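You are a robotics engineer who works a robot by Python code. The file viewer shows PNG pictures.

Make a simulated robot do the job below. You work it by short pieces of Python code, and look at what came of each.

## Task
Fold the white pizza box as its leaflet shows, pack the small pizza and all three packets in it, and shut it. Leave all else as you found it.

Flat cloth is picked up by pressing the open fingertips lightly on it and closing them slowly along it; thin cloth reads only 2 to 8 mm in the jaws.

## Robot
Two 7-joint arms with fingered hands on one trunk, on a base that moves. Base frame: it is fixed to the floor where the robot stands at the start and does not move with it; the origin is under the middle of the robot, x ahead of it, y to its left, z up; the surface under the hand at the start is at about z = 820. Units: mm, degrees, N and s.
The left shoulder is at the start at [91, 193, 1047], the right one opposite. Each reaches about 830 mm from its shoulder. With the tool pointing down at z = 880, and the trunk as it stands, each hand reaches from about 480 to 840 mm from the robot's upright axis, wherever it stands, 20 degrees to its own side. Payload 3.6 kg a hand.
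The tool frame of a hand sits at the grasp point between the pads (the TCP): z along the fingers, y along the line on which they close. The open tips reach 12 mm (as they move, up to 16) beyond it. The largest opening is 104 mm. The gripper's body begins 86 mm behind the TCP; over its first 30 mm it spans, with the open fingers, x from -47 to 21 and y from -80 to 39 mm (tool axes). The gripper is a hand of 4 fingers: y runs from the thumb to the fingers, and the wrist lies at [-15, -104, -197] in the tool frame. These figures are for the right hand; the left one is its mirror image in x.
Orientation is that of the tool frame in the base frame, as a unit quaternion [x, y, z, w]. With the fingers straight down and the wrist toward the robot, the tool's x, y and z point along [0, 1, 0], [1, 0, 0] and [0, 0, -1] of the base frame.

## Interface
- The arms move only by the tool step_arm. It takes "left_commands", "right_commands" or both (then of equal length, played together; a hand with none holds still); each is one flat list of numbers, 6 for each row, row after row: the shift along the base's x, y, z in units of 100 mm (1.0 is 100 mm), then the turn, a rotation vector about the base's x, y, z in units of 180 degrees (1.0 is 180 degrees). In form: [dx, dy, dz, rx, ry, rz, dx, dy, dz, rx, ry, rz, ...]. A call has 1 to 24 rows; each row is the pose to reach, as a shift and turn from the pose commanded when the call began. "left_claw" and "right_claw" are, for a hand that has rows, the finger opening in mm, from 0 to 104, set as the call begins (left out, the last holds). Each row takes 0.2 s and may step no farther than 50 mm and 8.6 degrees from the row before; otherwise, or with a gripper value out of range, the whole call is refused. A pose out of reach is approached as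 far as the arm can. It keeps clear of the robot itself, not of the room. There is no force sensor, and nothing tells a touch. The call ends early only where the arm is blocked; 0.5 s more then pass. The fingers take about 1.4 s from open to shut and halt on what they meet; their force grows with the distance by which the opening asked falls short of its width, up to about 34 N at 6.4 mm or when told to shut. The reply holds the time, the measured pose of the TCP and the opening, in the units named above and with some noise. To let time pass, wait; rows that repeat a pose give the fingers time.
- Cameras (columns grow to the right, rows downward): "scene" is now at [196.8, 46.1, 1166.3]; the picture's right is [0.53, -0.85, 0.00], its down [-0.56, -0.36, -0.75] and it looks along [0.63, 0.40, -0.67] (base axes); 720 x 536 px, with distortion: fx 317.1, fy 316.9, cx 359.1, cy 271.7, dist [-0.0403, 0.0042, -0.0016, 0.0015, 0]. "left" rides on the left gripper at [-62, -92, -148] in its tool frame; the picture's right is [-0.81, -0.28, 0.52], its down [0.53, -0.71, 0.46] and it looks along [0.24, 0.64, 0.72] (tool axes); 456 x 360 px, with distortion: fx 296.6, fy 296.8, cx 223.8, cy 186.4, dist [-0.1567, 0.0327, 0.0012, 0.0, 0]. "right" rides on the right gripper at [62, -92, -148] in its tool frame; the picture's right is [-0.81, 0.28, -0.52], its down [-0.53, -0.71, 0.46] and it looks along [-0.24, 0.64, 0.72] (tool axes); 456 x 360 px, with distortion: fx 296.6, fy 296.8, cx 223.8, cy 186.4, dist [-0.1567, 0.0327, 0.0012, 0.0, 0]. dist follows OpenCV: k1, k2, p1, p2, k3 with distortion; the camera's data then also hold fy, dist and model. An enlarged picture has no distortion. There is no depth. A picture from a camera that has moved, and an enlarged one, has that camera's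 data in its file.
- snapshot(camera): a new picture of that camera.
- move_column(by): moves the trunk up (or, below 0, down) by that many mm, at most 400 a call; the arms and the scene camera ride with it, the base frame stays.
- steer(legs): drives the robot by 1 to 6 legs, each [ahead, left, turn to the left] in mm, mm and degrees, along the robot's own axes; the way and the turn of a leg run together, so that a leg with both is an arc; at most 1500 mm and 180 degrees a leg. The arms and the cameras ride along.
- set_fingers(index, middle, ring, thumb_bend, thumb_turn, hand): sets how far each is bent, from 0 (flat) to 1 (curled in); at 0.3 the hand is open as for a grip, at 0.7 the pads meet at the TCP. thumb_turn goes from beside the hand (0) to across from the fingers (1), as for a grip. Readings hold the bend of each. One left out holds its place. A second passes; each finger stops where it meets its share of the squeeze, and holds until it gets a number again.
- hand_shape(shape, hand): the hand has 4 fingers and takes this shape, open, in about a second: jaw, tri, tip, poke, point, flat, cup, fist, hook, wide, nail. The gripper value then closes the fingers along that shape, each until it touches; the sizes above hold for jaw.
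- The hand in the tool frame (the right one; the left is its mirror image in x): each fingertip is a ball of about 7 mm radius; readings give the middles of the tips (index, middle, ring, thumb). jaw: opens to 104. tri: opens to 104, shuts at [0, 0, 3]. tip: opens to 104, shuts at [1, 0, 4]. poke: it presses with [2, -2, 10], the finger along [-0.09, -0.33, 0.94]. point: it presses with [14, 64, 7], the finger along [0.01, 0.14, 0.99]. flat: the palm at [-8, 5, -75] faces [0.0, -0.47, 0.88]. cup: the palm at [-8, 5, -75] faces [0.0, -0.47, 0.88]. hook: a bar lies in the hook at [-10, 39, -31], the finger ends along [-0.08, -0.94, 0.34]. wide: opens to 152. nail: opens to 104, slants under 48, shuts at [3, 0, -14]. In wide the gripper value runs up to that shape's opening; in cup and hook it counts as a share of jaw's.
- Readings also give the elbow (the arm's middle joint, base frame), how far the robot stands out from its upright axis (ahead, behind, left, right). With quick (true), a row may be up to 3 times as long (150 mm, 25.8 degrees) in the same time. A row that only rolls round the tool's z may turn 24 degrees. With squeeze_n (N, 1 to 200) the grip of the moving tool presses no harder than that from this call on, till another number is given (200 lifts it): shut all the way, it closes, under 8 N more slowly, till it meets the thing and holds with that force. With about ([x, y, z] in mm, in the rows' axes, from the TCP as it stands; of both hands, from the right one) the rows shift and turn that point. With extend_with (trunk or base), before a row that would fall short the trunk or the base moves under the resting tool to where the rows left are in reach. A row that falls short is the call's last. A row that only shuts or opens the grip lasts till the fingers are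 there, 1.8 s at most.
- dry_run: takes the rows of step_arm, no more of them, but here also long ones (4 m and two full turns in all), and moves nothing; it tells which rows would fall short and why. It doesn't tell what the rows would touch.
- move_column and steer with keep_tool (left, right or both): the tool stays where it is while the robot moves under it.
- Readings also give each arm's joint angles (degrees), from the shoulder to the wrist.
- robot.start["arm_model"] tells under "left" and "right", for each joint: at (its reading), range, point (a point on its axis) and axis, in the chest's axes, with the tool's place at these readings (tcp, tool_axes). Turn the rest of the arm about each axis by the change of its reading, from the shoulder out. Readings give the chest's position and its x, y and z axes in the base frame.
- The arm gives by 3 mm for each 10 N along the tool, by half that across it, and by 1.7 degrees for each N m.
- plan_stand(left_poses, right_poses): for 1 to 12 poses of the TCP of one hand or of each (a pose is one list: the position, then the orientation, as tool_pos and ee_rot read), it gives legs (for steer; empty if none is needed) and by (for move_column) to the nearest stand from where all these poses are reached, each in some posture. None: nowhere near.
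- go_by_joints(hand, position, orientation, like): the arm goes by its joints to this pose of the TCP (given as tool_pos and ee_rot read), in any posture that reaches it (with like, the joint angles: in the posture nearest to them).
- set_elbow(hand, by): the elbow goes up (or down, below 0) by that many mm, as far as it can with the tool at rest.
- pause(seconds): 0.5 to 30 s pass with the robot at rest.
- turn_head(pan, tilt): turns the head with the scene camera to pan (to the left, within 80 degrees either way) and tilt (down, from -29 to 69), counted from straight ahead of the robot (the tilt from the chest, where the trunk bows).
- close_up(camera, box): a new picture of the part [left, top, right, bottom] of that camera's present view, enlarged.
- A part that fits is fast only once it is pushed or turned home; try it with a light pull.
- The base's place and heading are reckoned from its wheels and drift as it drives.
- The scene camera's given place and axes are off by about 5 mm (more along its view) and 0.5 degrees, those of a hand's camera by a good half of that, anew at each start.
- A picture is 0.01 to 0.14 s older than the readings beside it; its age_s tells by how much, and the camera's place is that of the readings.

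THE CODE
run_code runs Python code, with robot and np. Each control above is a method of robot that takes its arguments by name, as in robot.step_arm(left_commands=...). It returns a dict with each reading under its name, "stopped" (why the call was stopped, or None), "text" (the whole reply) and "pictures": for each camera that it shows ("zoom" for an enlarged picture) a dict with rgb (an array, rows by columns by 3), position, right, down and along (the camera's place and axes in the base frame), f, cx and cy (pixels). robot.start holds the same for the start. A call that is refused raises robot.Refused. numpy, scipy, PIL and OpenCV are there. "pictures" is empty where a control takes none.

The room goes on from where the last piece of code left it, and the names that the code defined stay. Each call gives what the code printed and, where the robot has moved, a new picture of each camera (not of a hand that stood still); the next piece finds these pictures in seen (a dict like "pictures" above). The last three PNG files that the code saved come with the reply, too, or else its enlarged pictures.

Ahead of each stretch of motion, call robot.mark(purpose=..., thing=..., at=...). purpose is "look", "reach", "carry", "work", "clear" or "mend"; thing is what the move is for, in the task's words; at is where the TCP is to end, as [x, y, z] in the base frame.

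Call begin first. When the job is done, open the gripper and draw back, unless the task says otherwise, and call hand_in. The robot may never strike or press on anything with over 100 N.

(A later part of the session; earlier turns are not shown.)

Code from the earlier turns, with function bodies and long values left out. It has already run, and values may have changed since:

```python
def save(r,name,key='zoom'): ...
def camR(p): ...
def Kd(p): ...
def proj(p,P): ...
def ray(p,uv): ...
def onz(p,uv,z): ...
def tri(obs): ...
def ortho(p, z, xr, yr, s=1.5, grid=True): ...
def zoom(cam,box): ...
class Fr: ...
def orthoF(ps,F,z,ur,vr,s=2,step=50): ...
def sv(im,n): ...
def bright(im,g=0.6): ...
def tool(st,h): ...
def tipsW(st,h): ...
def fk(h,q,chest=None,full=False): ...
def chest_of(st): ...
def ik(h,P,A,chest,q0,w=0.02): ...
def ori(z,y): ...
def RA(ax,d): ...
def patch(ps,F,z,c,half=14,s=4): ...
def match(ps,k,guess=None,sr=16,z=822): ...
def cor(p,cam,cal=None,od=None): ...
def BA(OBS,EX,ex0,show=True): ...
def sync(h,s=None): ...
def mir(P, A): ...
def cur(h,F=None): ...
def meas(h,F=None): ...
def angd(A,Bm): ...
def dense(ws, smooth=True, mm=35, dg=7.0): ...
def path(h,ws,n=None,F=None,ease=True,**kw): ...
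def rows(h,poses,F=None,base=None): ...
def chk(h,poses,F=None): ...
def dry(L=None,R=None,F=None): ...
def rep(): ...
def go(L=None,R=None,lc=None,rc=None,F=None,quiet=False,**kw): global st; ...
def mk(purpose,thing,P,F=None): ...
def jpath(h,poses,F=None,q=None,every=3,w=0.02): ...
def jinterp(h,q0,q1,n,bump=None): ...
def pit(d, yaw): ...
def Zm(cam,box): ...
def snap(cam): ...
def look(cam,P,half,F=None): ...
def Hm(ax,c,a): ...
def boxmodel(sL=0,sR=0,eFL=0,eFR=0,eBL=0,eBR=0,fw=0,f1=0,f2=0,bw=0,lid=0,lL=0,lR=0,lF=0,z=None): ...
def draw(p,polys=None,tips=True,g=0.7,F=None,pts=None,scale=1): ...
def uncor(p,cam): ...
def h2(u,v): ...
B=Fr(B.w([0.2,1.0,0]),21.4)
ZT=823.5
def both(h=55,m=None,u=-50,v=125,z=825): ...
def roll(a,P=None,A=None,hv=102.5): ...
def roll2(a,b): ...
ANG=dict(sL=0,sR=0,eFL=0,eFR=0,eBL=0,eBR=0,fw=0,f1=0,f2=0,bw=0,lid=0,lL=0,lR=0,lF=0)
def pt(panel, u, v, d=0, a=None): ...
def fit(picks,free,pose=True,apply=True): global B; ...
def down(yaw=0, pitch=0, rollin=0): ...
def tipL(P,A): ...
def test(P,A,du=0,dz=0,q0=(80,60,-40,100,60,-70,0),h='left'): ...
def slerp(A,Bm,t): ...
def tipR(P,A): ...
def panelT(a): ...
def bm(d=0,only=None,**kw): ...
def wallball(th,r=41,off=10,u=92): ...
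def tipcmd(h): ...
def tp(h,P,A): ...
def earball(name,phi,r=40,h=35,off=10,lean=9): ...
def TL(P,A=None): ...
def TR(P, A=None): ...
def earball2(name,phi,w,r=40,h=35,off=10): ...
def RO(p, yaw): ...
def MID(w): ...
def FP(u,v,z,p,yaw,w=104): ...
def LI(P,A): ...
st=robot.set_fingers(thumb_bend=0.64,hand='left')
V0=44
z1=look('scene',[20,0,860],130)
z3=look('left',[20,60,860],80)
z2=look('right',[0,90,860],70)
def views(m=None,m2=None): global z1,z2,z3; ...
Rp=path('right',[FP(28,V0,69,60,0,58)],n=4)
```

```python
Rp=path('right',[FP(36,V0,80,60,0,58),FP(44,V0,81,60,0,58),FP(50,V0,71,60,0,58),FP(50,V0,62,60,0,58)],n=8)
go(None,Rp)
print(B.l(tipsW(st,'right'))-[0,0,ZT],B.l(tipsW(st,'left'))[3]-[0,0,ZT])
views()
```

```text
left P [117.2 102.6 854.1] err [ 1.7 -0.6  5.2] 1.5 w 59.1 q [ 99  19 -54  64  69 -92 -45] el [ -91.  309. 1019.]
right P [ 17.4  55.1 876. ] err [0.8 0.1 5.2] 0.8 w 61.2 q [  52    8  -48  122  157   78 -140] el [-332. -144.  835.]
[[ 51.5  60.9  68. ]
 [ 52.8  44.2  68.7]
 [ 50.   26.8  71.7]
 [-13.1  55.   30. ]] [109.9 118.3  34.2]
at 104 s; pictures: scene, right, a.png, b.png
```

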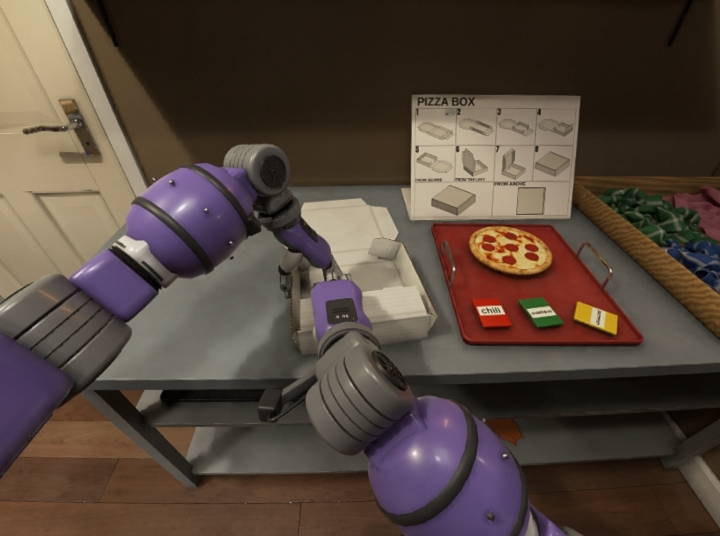

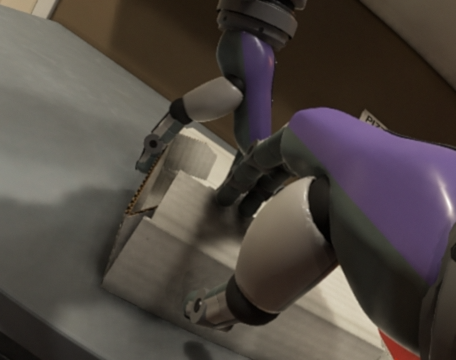

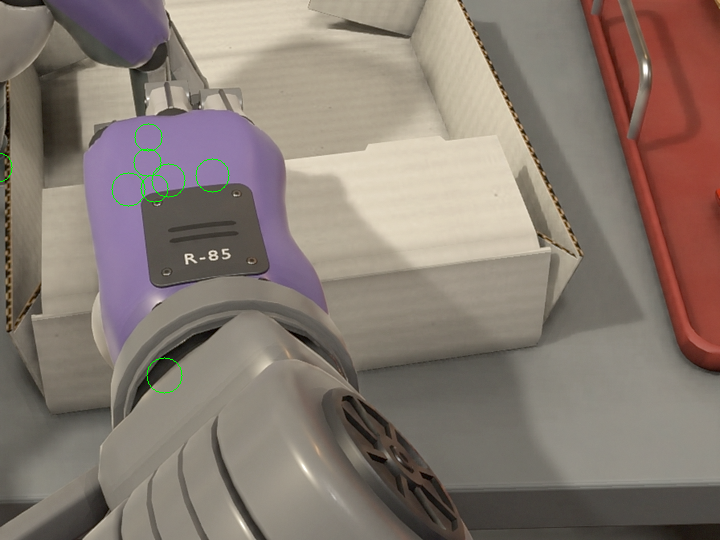

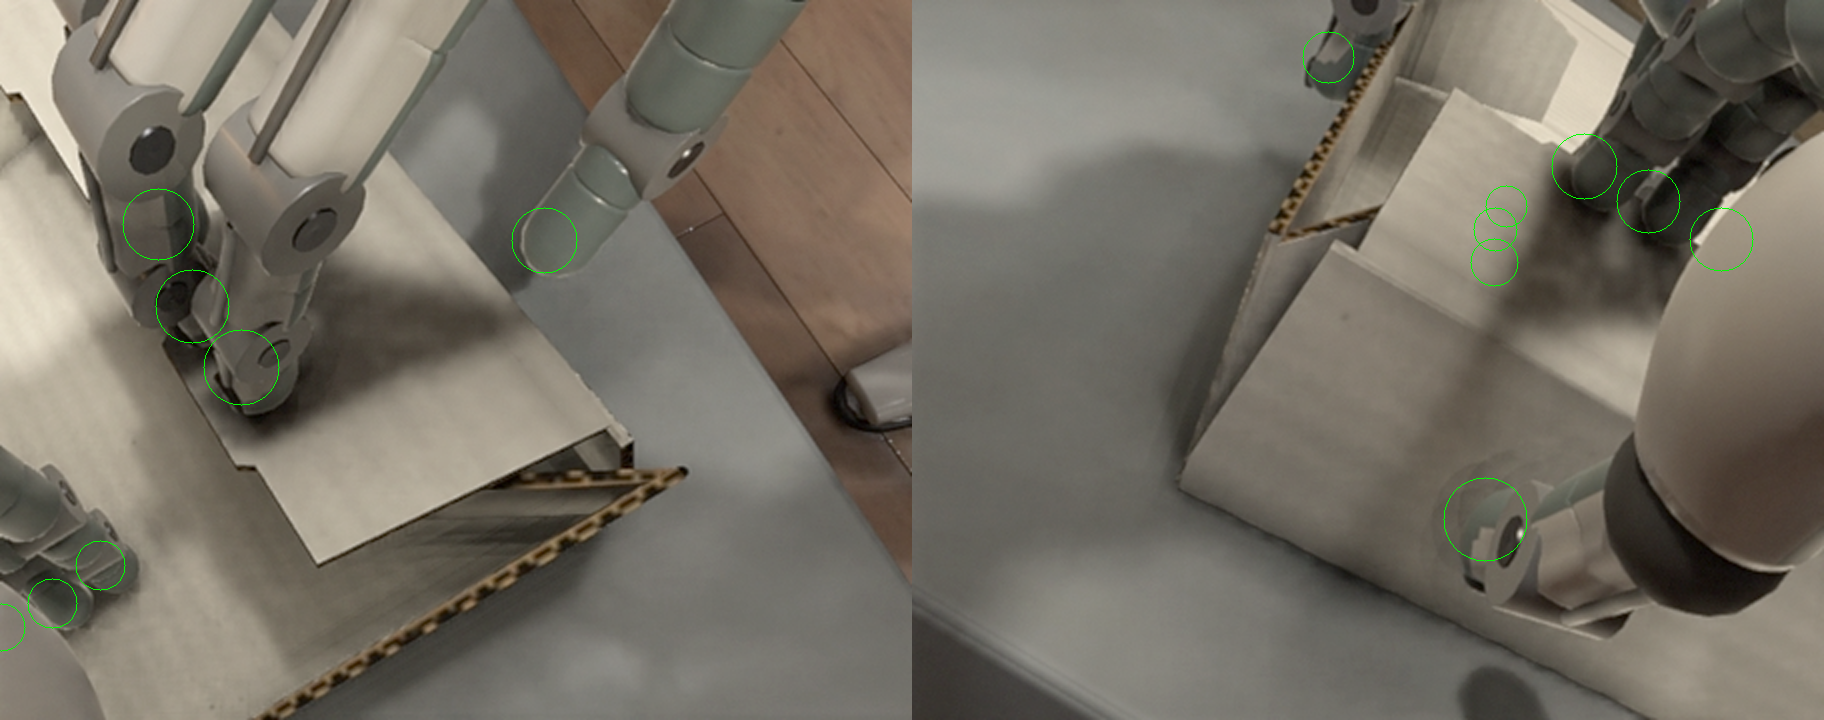

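```python
Rp=path('right',[FP(39,V0,60,60,0,58)],n=4)
go(None,Rp)
print(B.l(tipsW(st,'right'))-[0,0,ZT],B.l(tipsW(st,'left'))[3]-[0,0,ZT])
views()
```

```text
left P [117.3 102.5 854. ] err [ 1.8 -0.7  5.1] 1.4 w 59.1 q [ 99  19 -54  64  69 -92 -45] el [ -91.  309. 1019.]
right P [  6.9  54.2 874.4] err [ 1.4 -0.8  5.6] 0.7 w 61.1 q [  50    9  -49  124  156   78 -140] el [-342. -149.  832.]
[[ 41.   60.   66.4]
 [ 42.4  43.4  67.1]
 [ 39.5  25.9  70.1]
 [-23.6  54.1  28.5]] [110.  118.2  34.1]
at 105 s; pictures: scene, right, a.png, b.png
```

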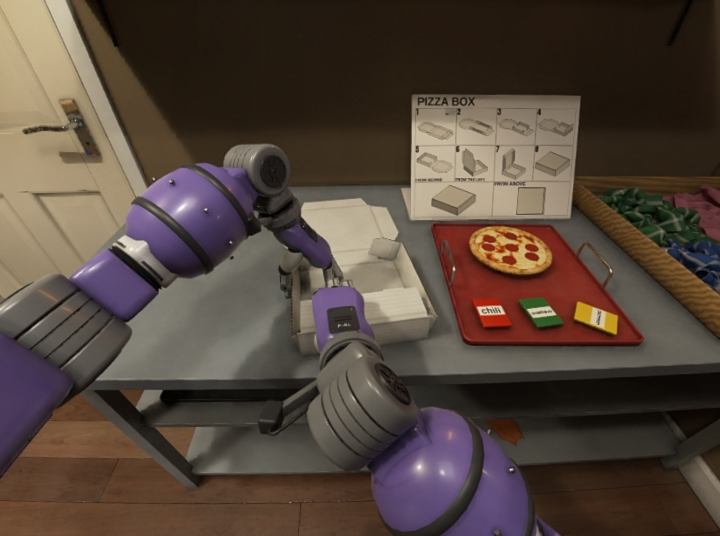

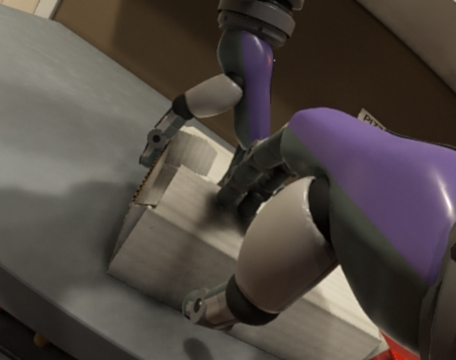

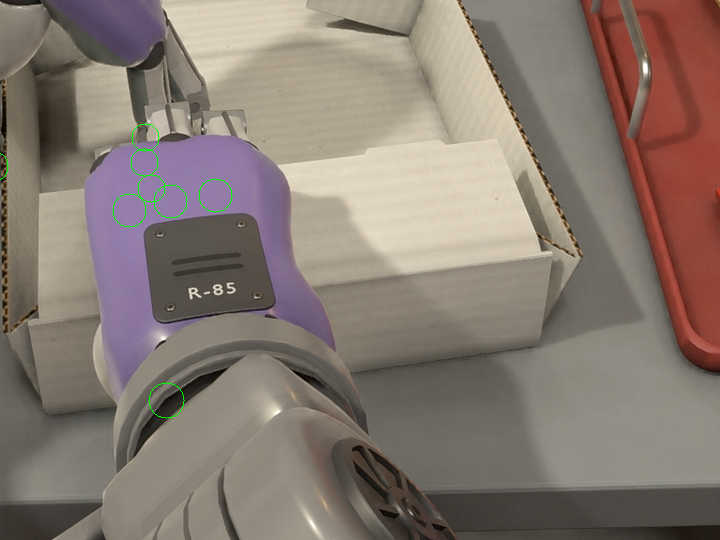

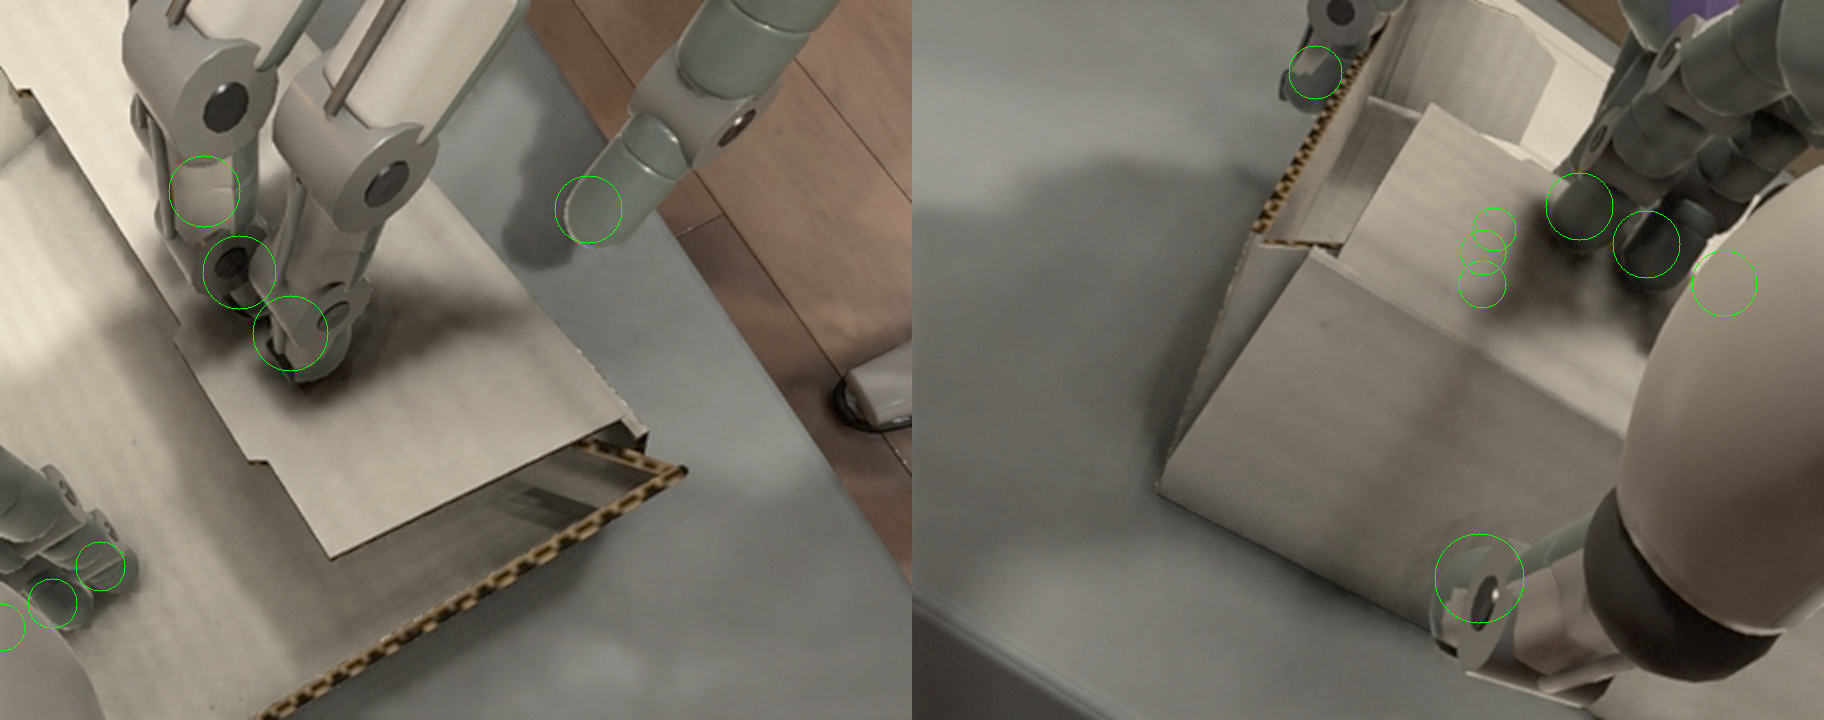

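```python
Rp=path('right',[FP(30,V0,74,60,0,58),FP(6,V0,88,59,0,58)],n=6)
mk('mend','white pizza box: inner front wall and ears',Rp[-1][0])
go(None,Rp)
print(B.l(tipsW(st,'right'))-[0,0,ZT],B.l(tipsW(st,'left'))[3]-[0,0,ZT])
views()
```

```text
left P [117.4 101.9 854.4] err [ 1.9 -1.3  5.5] 1.3 w 57.4 q [ 99  19 -54  64  69 -92 -45] el [ -92.  307. 1020.]
right P [-26.8  54.4 895.9] err [ 0.4 -0.6 -0.3] 0.2 w 59.9 q [  48    8  -51  132  154   84 -142] el [-348. -140.  831.]
[[  7.2  60.2  88.2]
 [  7.2  42.4  88.2]
 [  5.7  26.1  91.8]
 [-57.1  54.2  49.7]] [109.9 115.5  33.4]
at 108 s; pictures: scene, right, a.png, b.png
```

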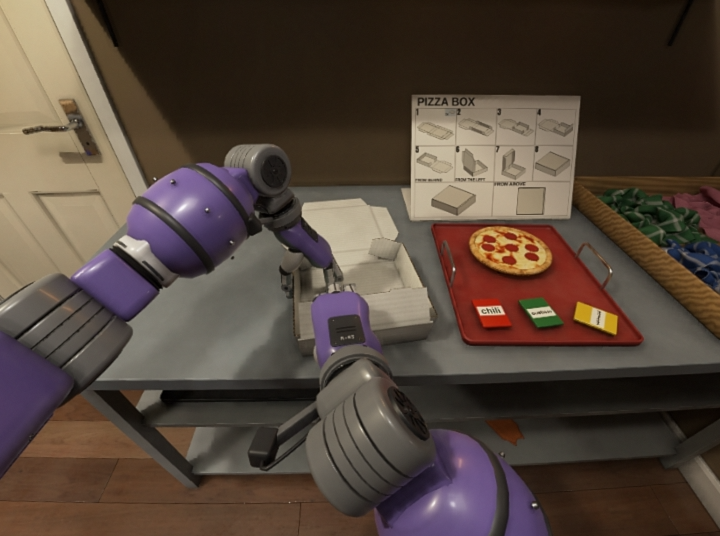

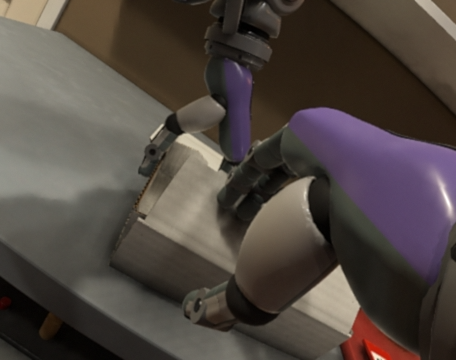

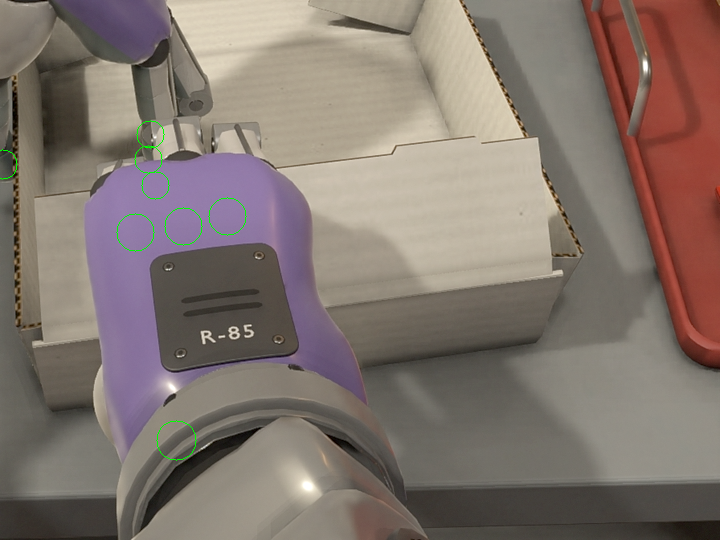

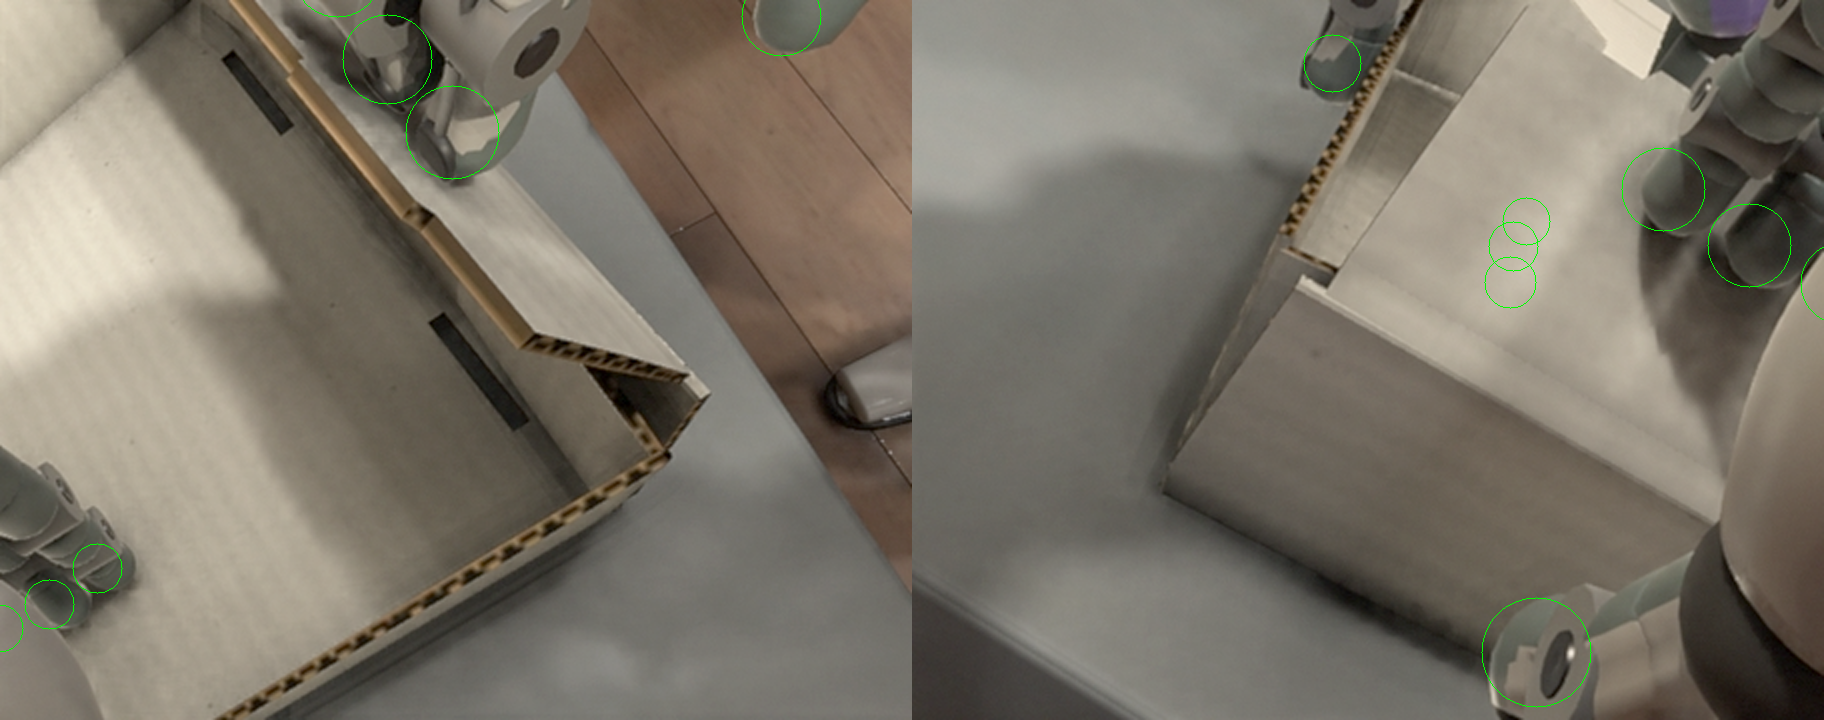

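```python
st=robot.set_fingers(thumb_bend=0.675,hand='left'); print(st['left_bend'],B.l(tipsW(st,'left'))[3]-[0,0,ZT])
zz=look('left',[10,90,860],40); sv(draw(zz,bm(only=['sL','floor'],sL=90),scale=2),'c.png')
Rp=path('right',[FP(24,V0,90,60,0,58),FP(37,V0,80,60,0,58)],n=6)
mk('work','white pizza box: inner front wall',Rp[-1][0])
go(None,Rp)
print(B.l(tipsW(st,'right'))-[0,0,ZT],B.l(tipsW(st,'left'))[3]-[0,0,ZT])
views()
```

```text
[0.31, 0.32, 0.3, 0.68, 1.0] [114.6 108.9  31.5]
left P [117.2 102.3 854.4] err [ 1.6 -0.9  5.5] 1.4 w 51.2 q [ 99  19 -54  64  69 -92 -45] el [ -94.  308. 1022.]
right P [  3.7  56.3 890.5] err [0.2 1.3 1.7] 0.3 w 59.7 q [  51    7  -48  126  158   82 -142] el [-331. -140.  835.]
[[ 36.9  62.7  82.4]
 [ 37.9  44.3  82.1]
 [ 36.5  28.   85.8]
 [-27.   56.2  44.9]] [114.5 108.9  31.5]
at 110 s; pictures: scene, right, left, c.png, a.png, b.png
```

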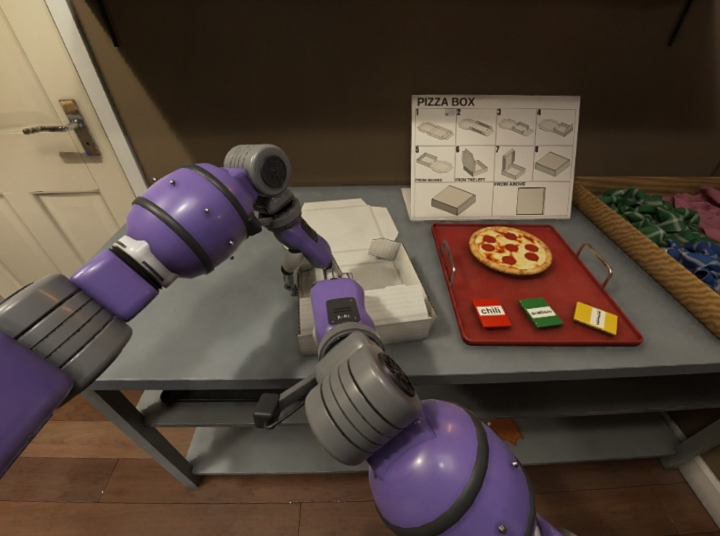

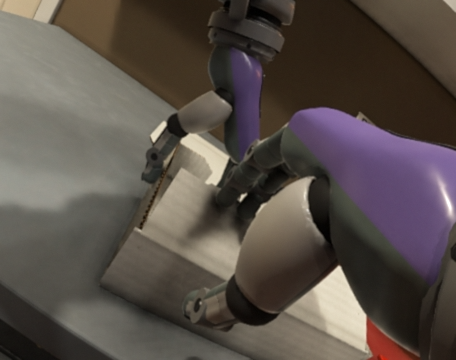

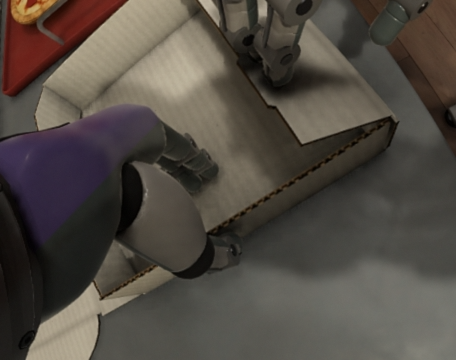

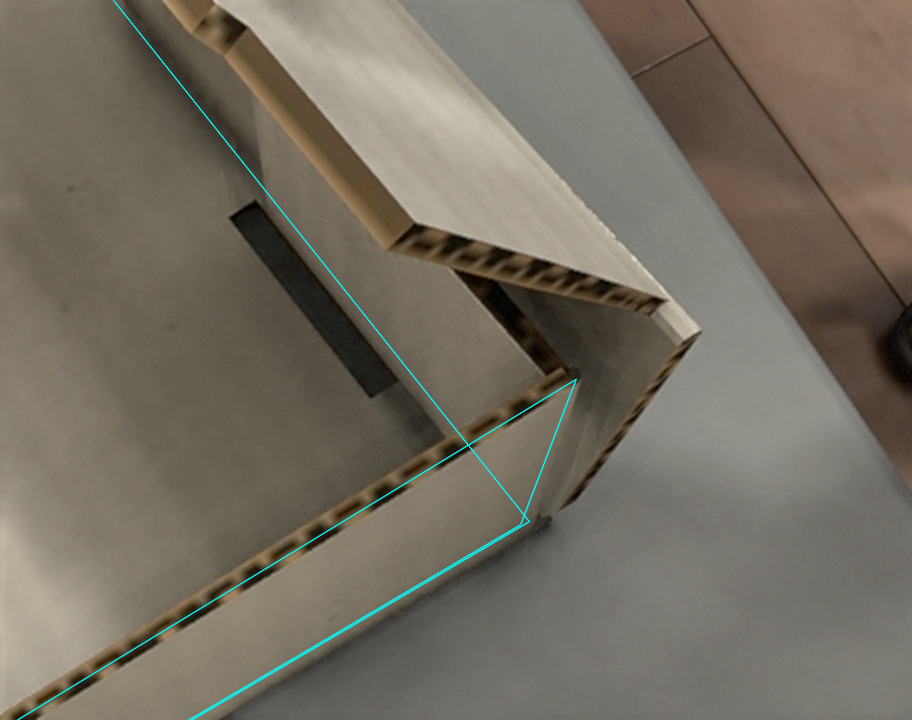

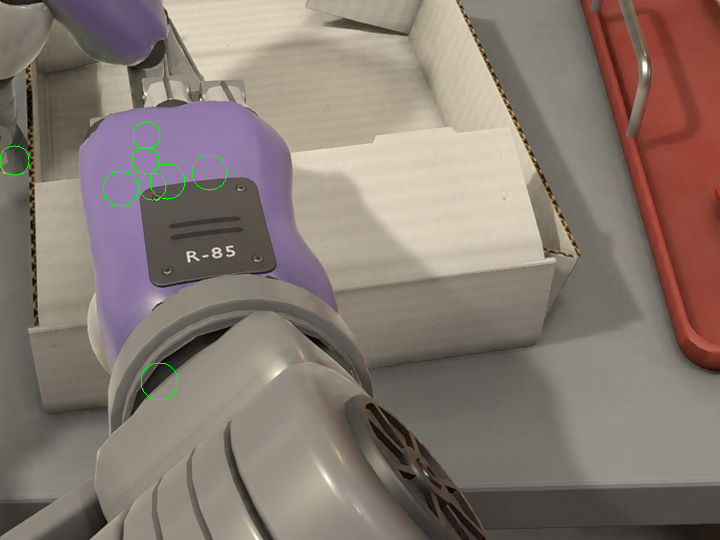

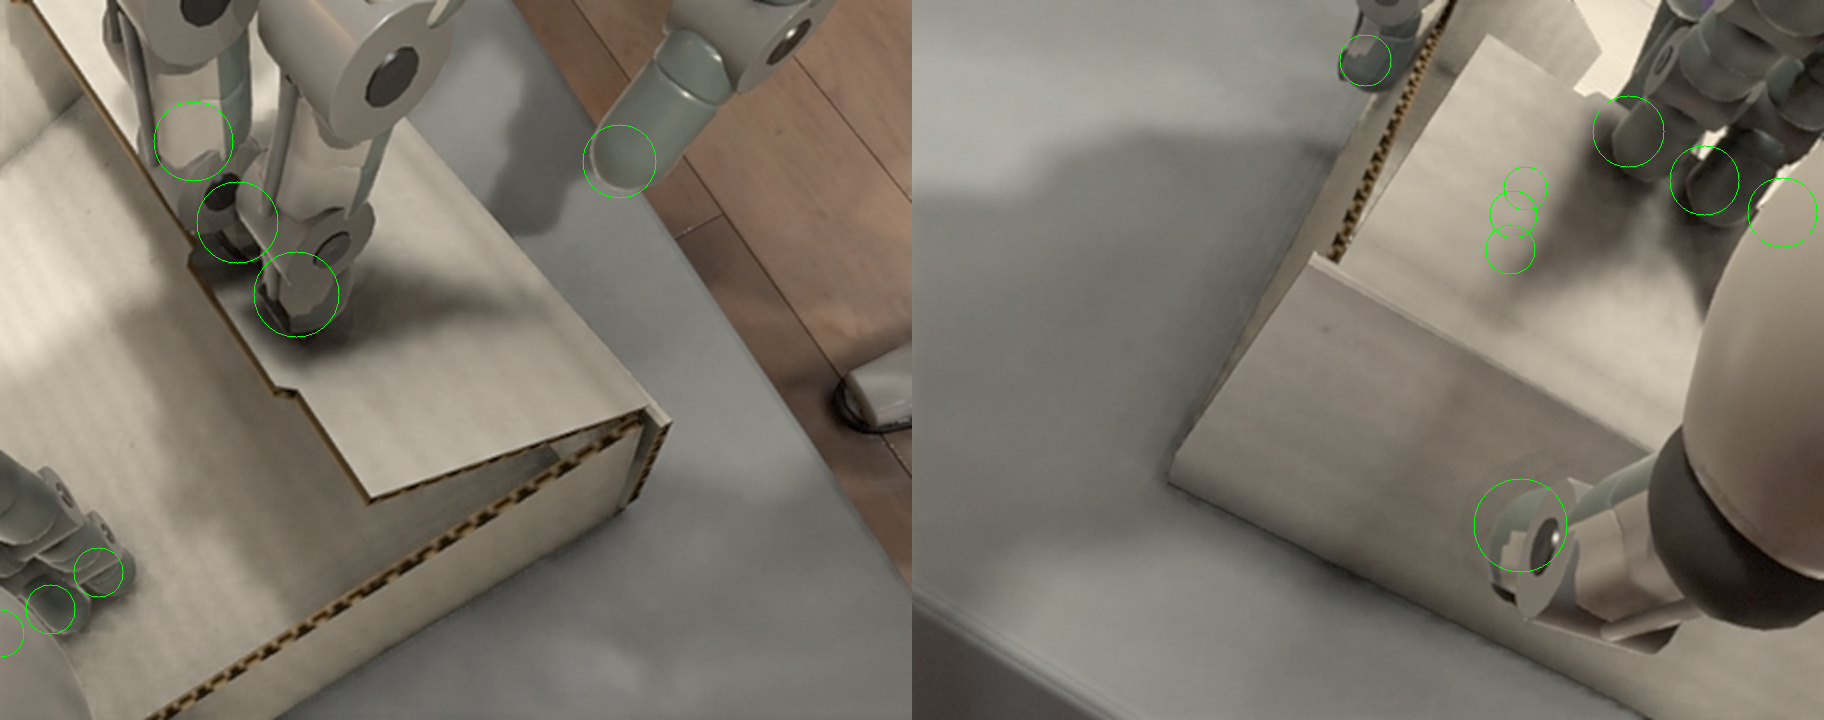

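```python
Rp=path('right',[FP(44,V0,70,60,0,58),FP(46,V0,59,61,0,58)],n=5)
go(None,Rp)
st=robot.set_fingers(thumb_bend=0.645,hand='left')
print(B.l(tipsW(st,'right'))-[0,0,ZT],B.l(tipsW(st,'left'))[3]-[0,0,ZT])
views()
```

```text
left P [116.9 102.3 854.5] err [ 1.4 -0.9  5.6] 1.4 w 51.2 q [ 99  19 -54  64  69 -92 -45] el [ -94.  308. 1022.]
right P [ 10.7  55.3 872.8] err [-1.6  0.3  4.4] 0.8 w 59.9 q [  51    8  -48  123  157   79 -141] el [-335. -144.  839.]
[[ 47.   62.   64.4]
 [ 48.8  44.4  64.3]
 [ 46.7  27.3  68.1]
 [-17.2  55.3  27.5]] [114.2 111.9  33.5]
at 113 s; pictures: scene, right, left, a.png, b.png
```

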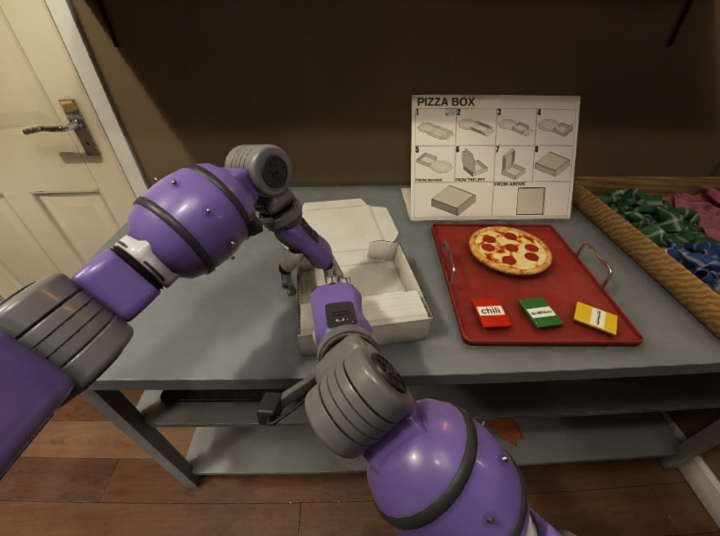

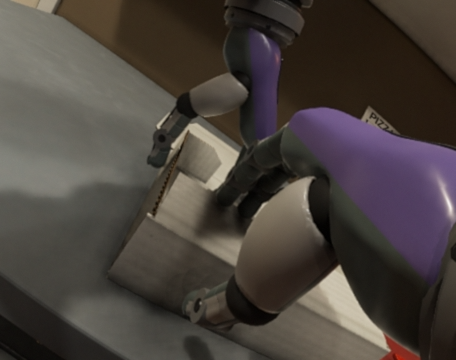

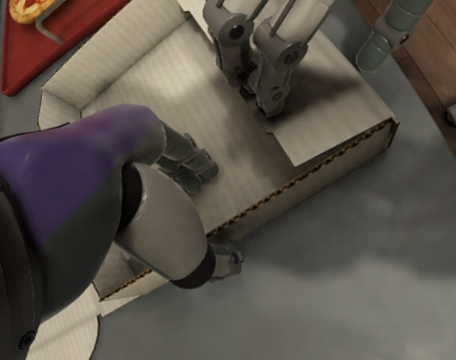

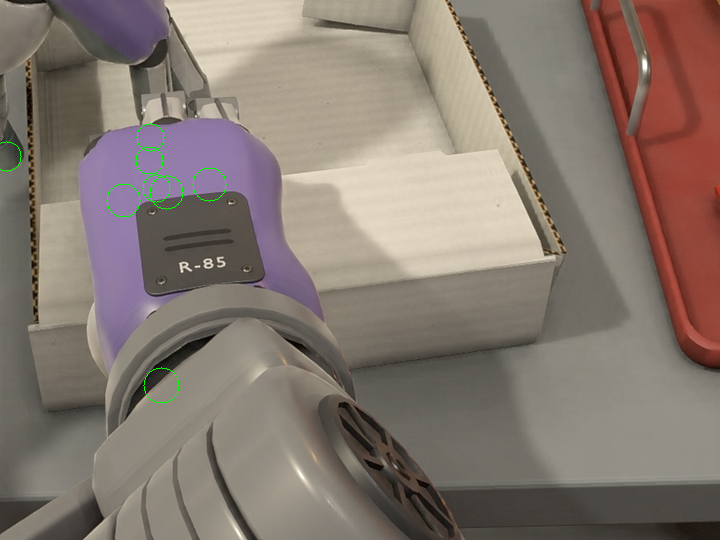

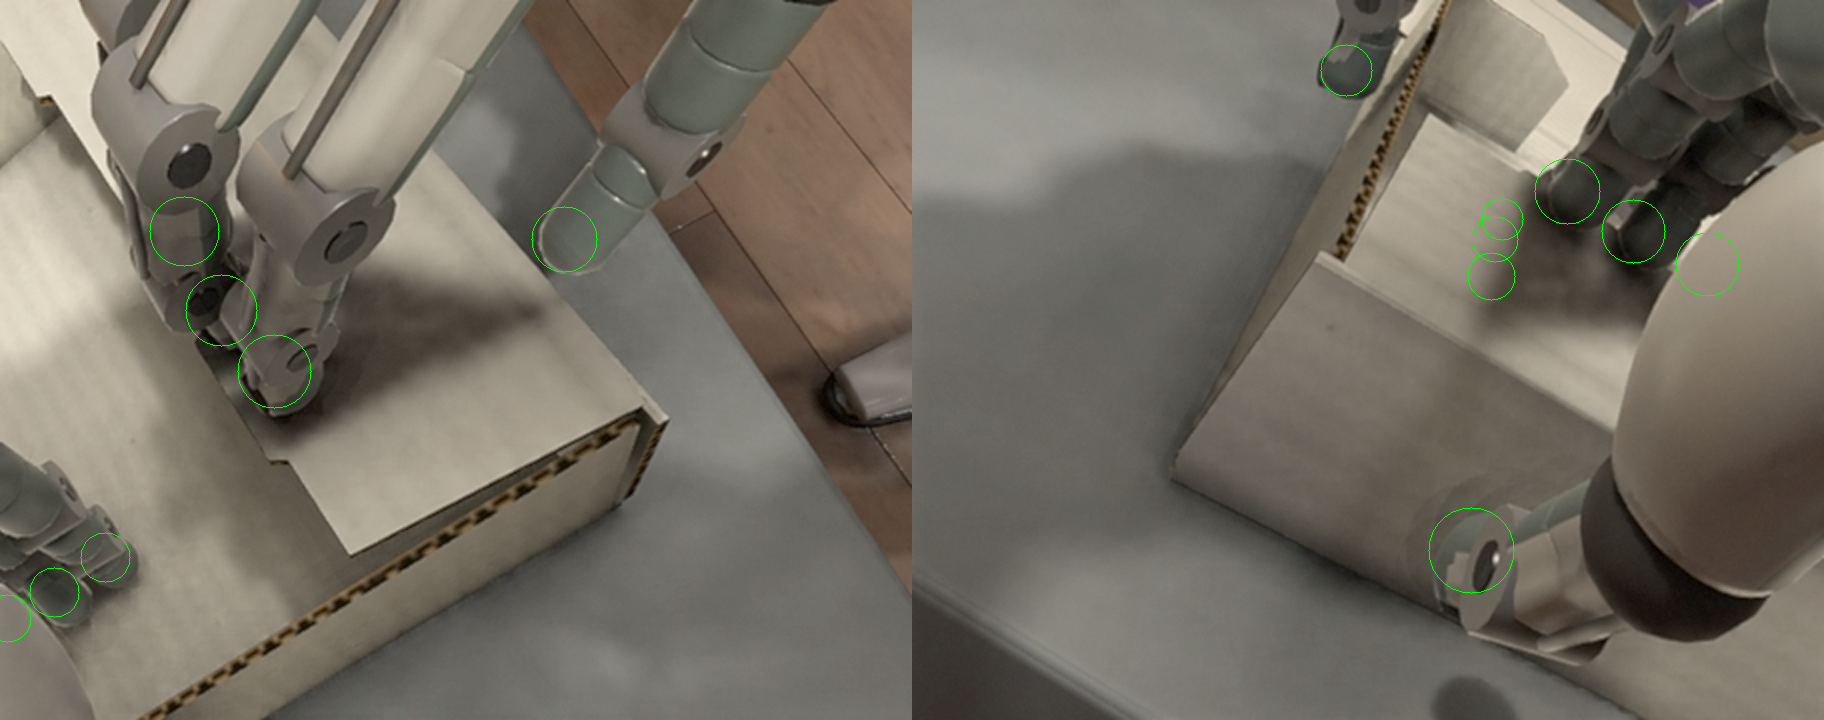

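```python
go(None,[FP(46,V0,54,65,0,50),FP(45.5,V0,49,69,0,45),FP(45,V0,44,73,0,44)],rc=44,quiet=True)
go(None,[FP(43,V0,39,79,0,39),FP(41,V0,32,85,0,37)],rc=37)
print(B.l(tipsW(st,'right'))-[0,0,ZT],B.l(tipsW(st,'left'))[3]-[0,0,ZT])
views()
```

```text
left P [115.  100.4 853.6] err [-0.5 -2.8  4.7] 1.2 w 55.9 q [ 99  19 -54  63  69 -92 -45] el [ -91.  305. 1023.]
right P [ 17.5  55.6 869. ] err [ 2.6  0.6 11.8] 2.3 w 40.0 q [  52  -15  -28  113  164   96 -167] el [-306.  -33.  855.]
[[43.8 61.1 45.7]
 [45.3 44.8 46. ]
 [39.8 27.4 48.2]
 [-6.2 55.5 40.6]] [113.7 111.9  33.5]
at 115 s; pictures: scene, right, a.png, b.png
```

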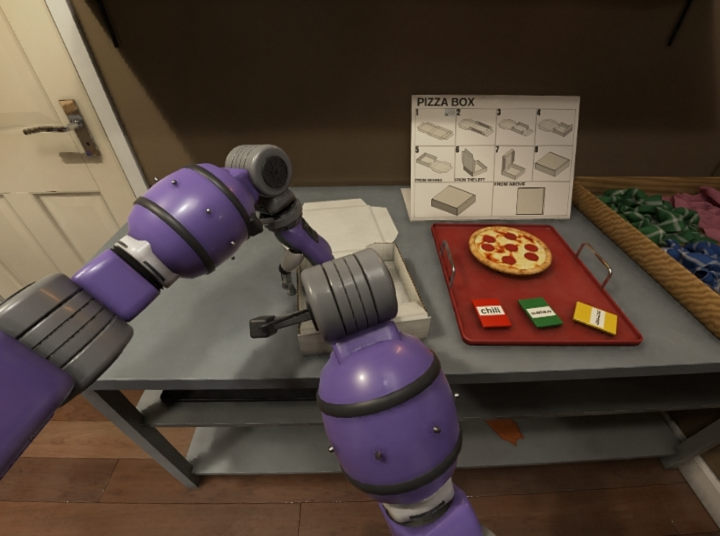

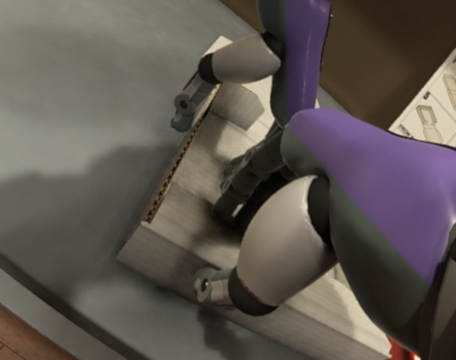

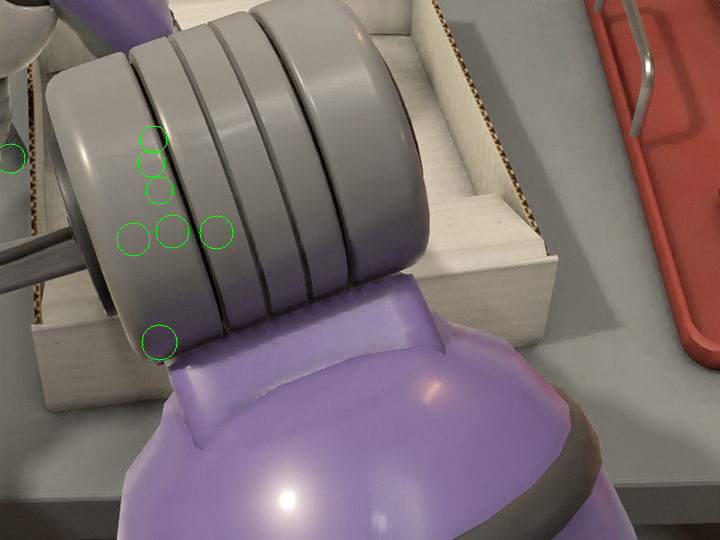

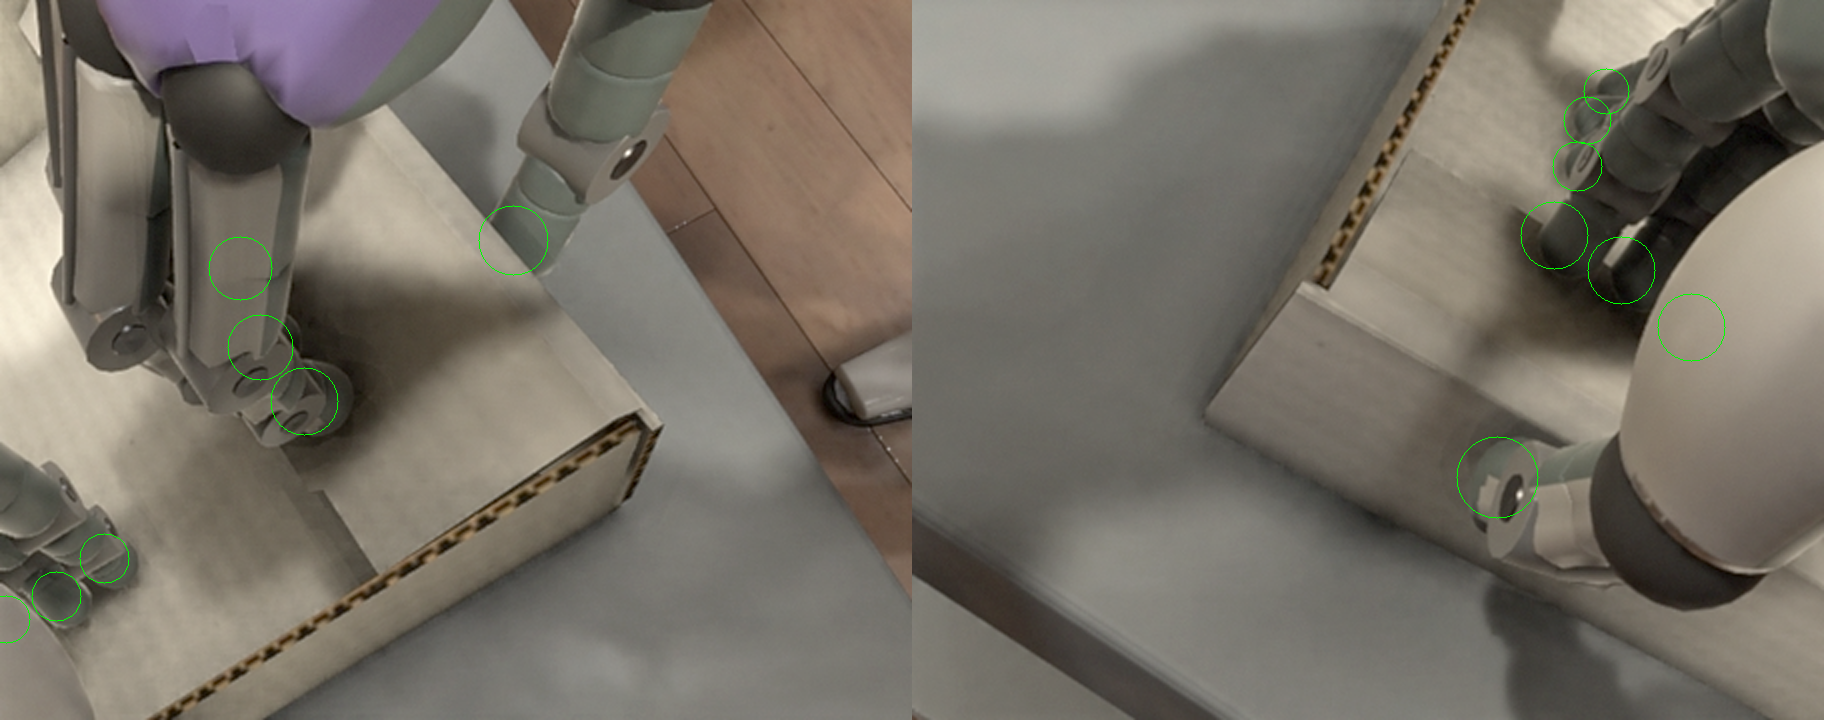

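```python
print(st['text'])
za=look('scene',[15,-95,865],32); zb=look('scene',[15,100,865],32); zc=look('left',[15,98,868],28); zd=look('right',[15,98,868],30)
sv(np.hstack([draw(zb,tips=False),draw(za,tips=False)]),'a.png'); sv(np.hstack([draw(zc,scale=2),draw(zd,scale=2)]),'b.png')
sv(np.hstack([draw(snap('left'),scale=2),draw(snap('right'),scale=2)]),'c.png')
```

```text
t: 114.9
left_tool_pos: [407.2, 449.0, 853.6]
left_ee_rot: [0.949, 0.259, -0.045, -0.176]
left_grip_width: 55.9
left_shape: fingers
left_bend: [0.31, 0.32, 0.3, 0.62, 1.0]
left_fingertips: [[-6.1, 59.2, 3.0], [10.9, 56.6, 2.0], [27.3, 59.1, 0.9], [-1.2, -12.0, 0.9]]
left_joint angles: [98.6, 18.8, -54.0, 63.4, 68.7, -91.8, -44.8]
left_elbow: [126.7, 522.8, 1023.0]
right_tool_pos: [345.4, 361.3, 869.0]
right_ee_rot: [0.497, 0.865, 0.056, 0.029]
right_grip_width: 40.0
right_shape: jaw
right_bend: [0.56, 0.54, 0.58, 0.56, 1.0]
right_fingertips: [[5.5, 26.1, 3.1], [-10.8, 27.6, 2.9], [-28.2, 22.4, 0.0], [-0.1, -24.2, 1.9]]
right_joint angles: [52.4, -14.6, -28.5, 113.4, 163.6, 96.2, -166.9]
right_elbow: [110.6, 122.1, 855.1]
right joints allow a turn about the tool's z of: [20.0, 0.0]
trunk travel left (down, up): [-356.0, 181.0]
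robot x, y, heading: [-126.7, 140.0, 20.1]
stands out: [666.0, 273.0, 350.0, 260.0]
chest position: [-67.9, 162.2, 1134.0]
chest axes: [[0.8018, 0.2987, -0.5177], [-0.349, 0.9371, 0.0002], [0.4852, 0.1805, 0.8556]]
head pan, tilt: [0.1, 40.1]
at 116 s; pictures: a.png, b.png, c.png
```

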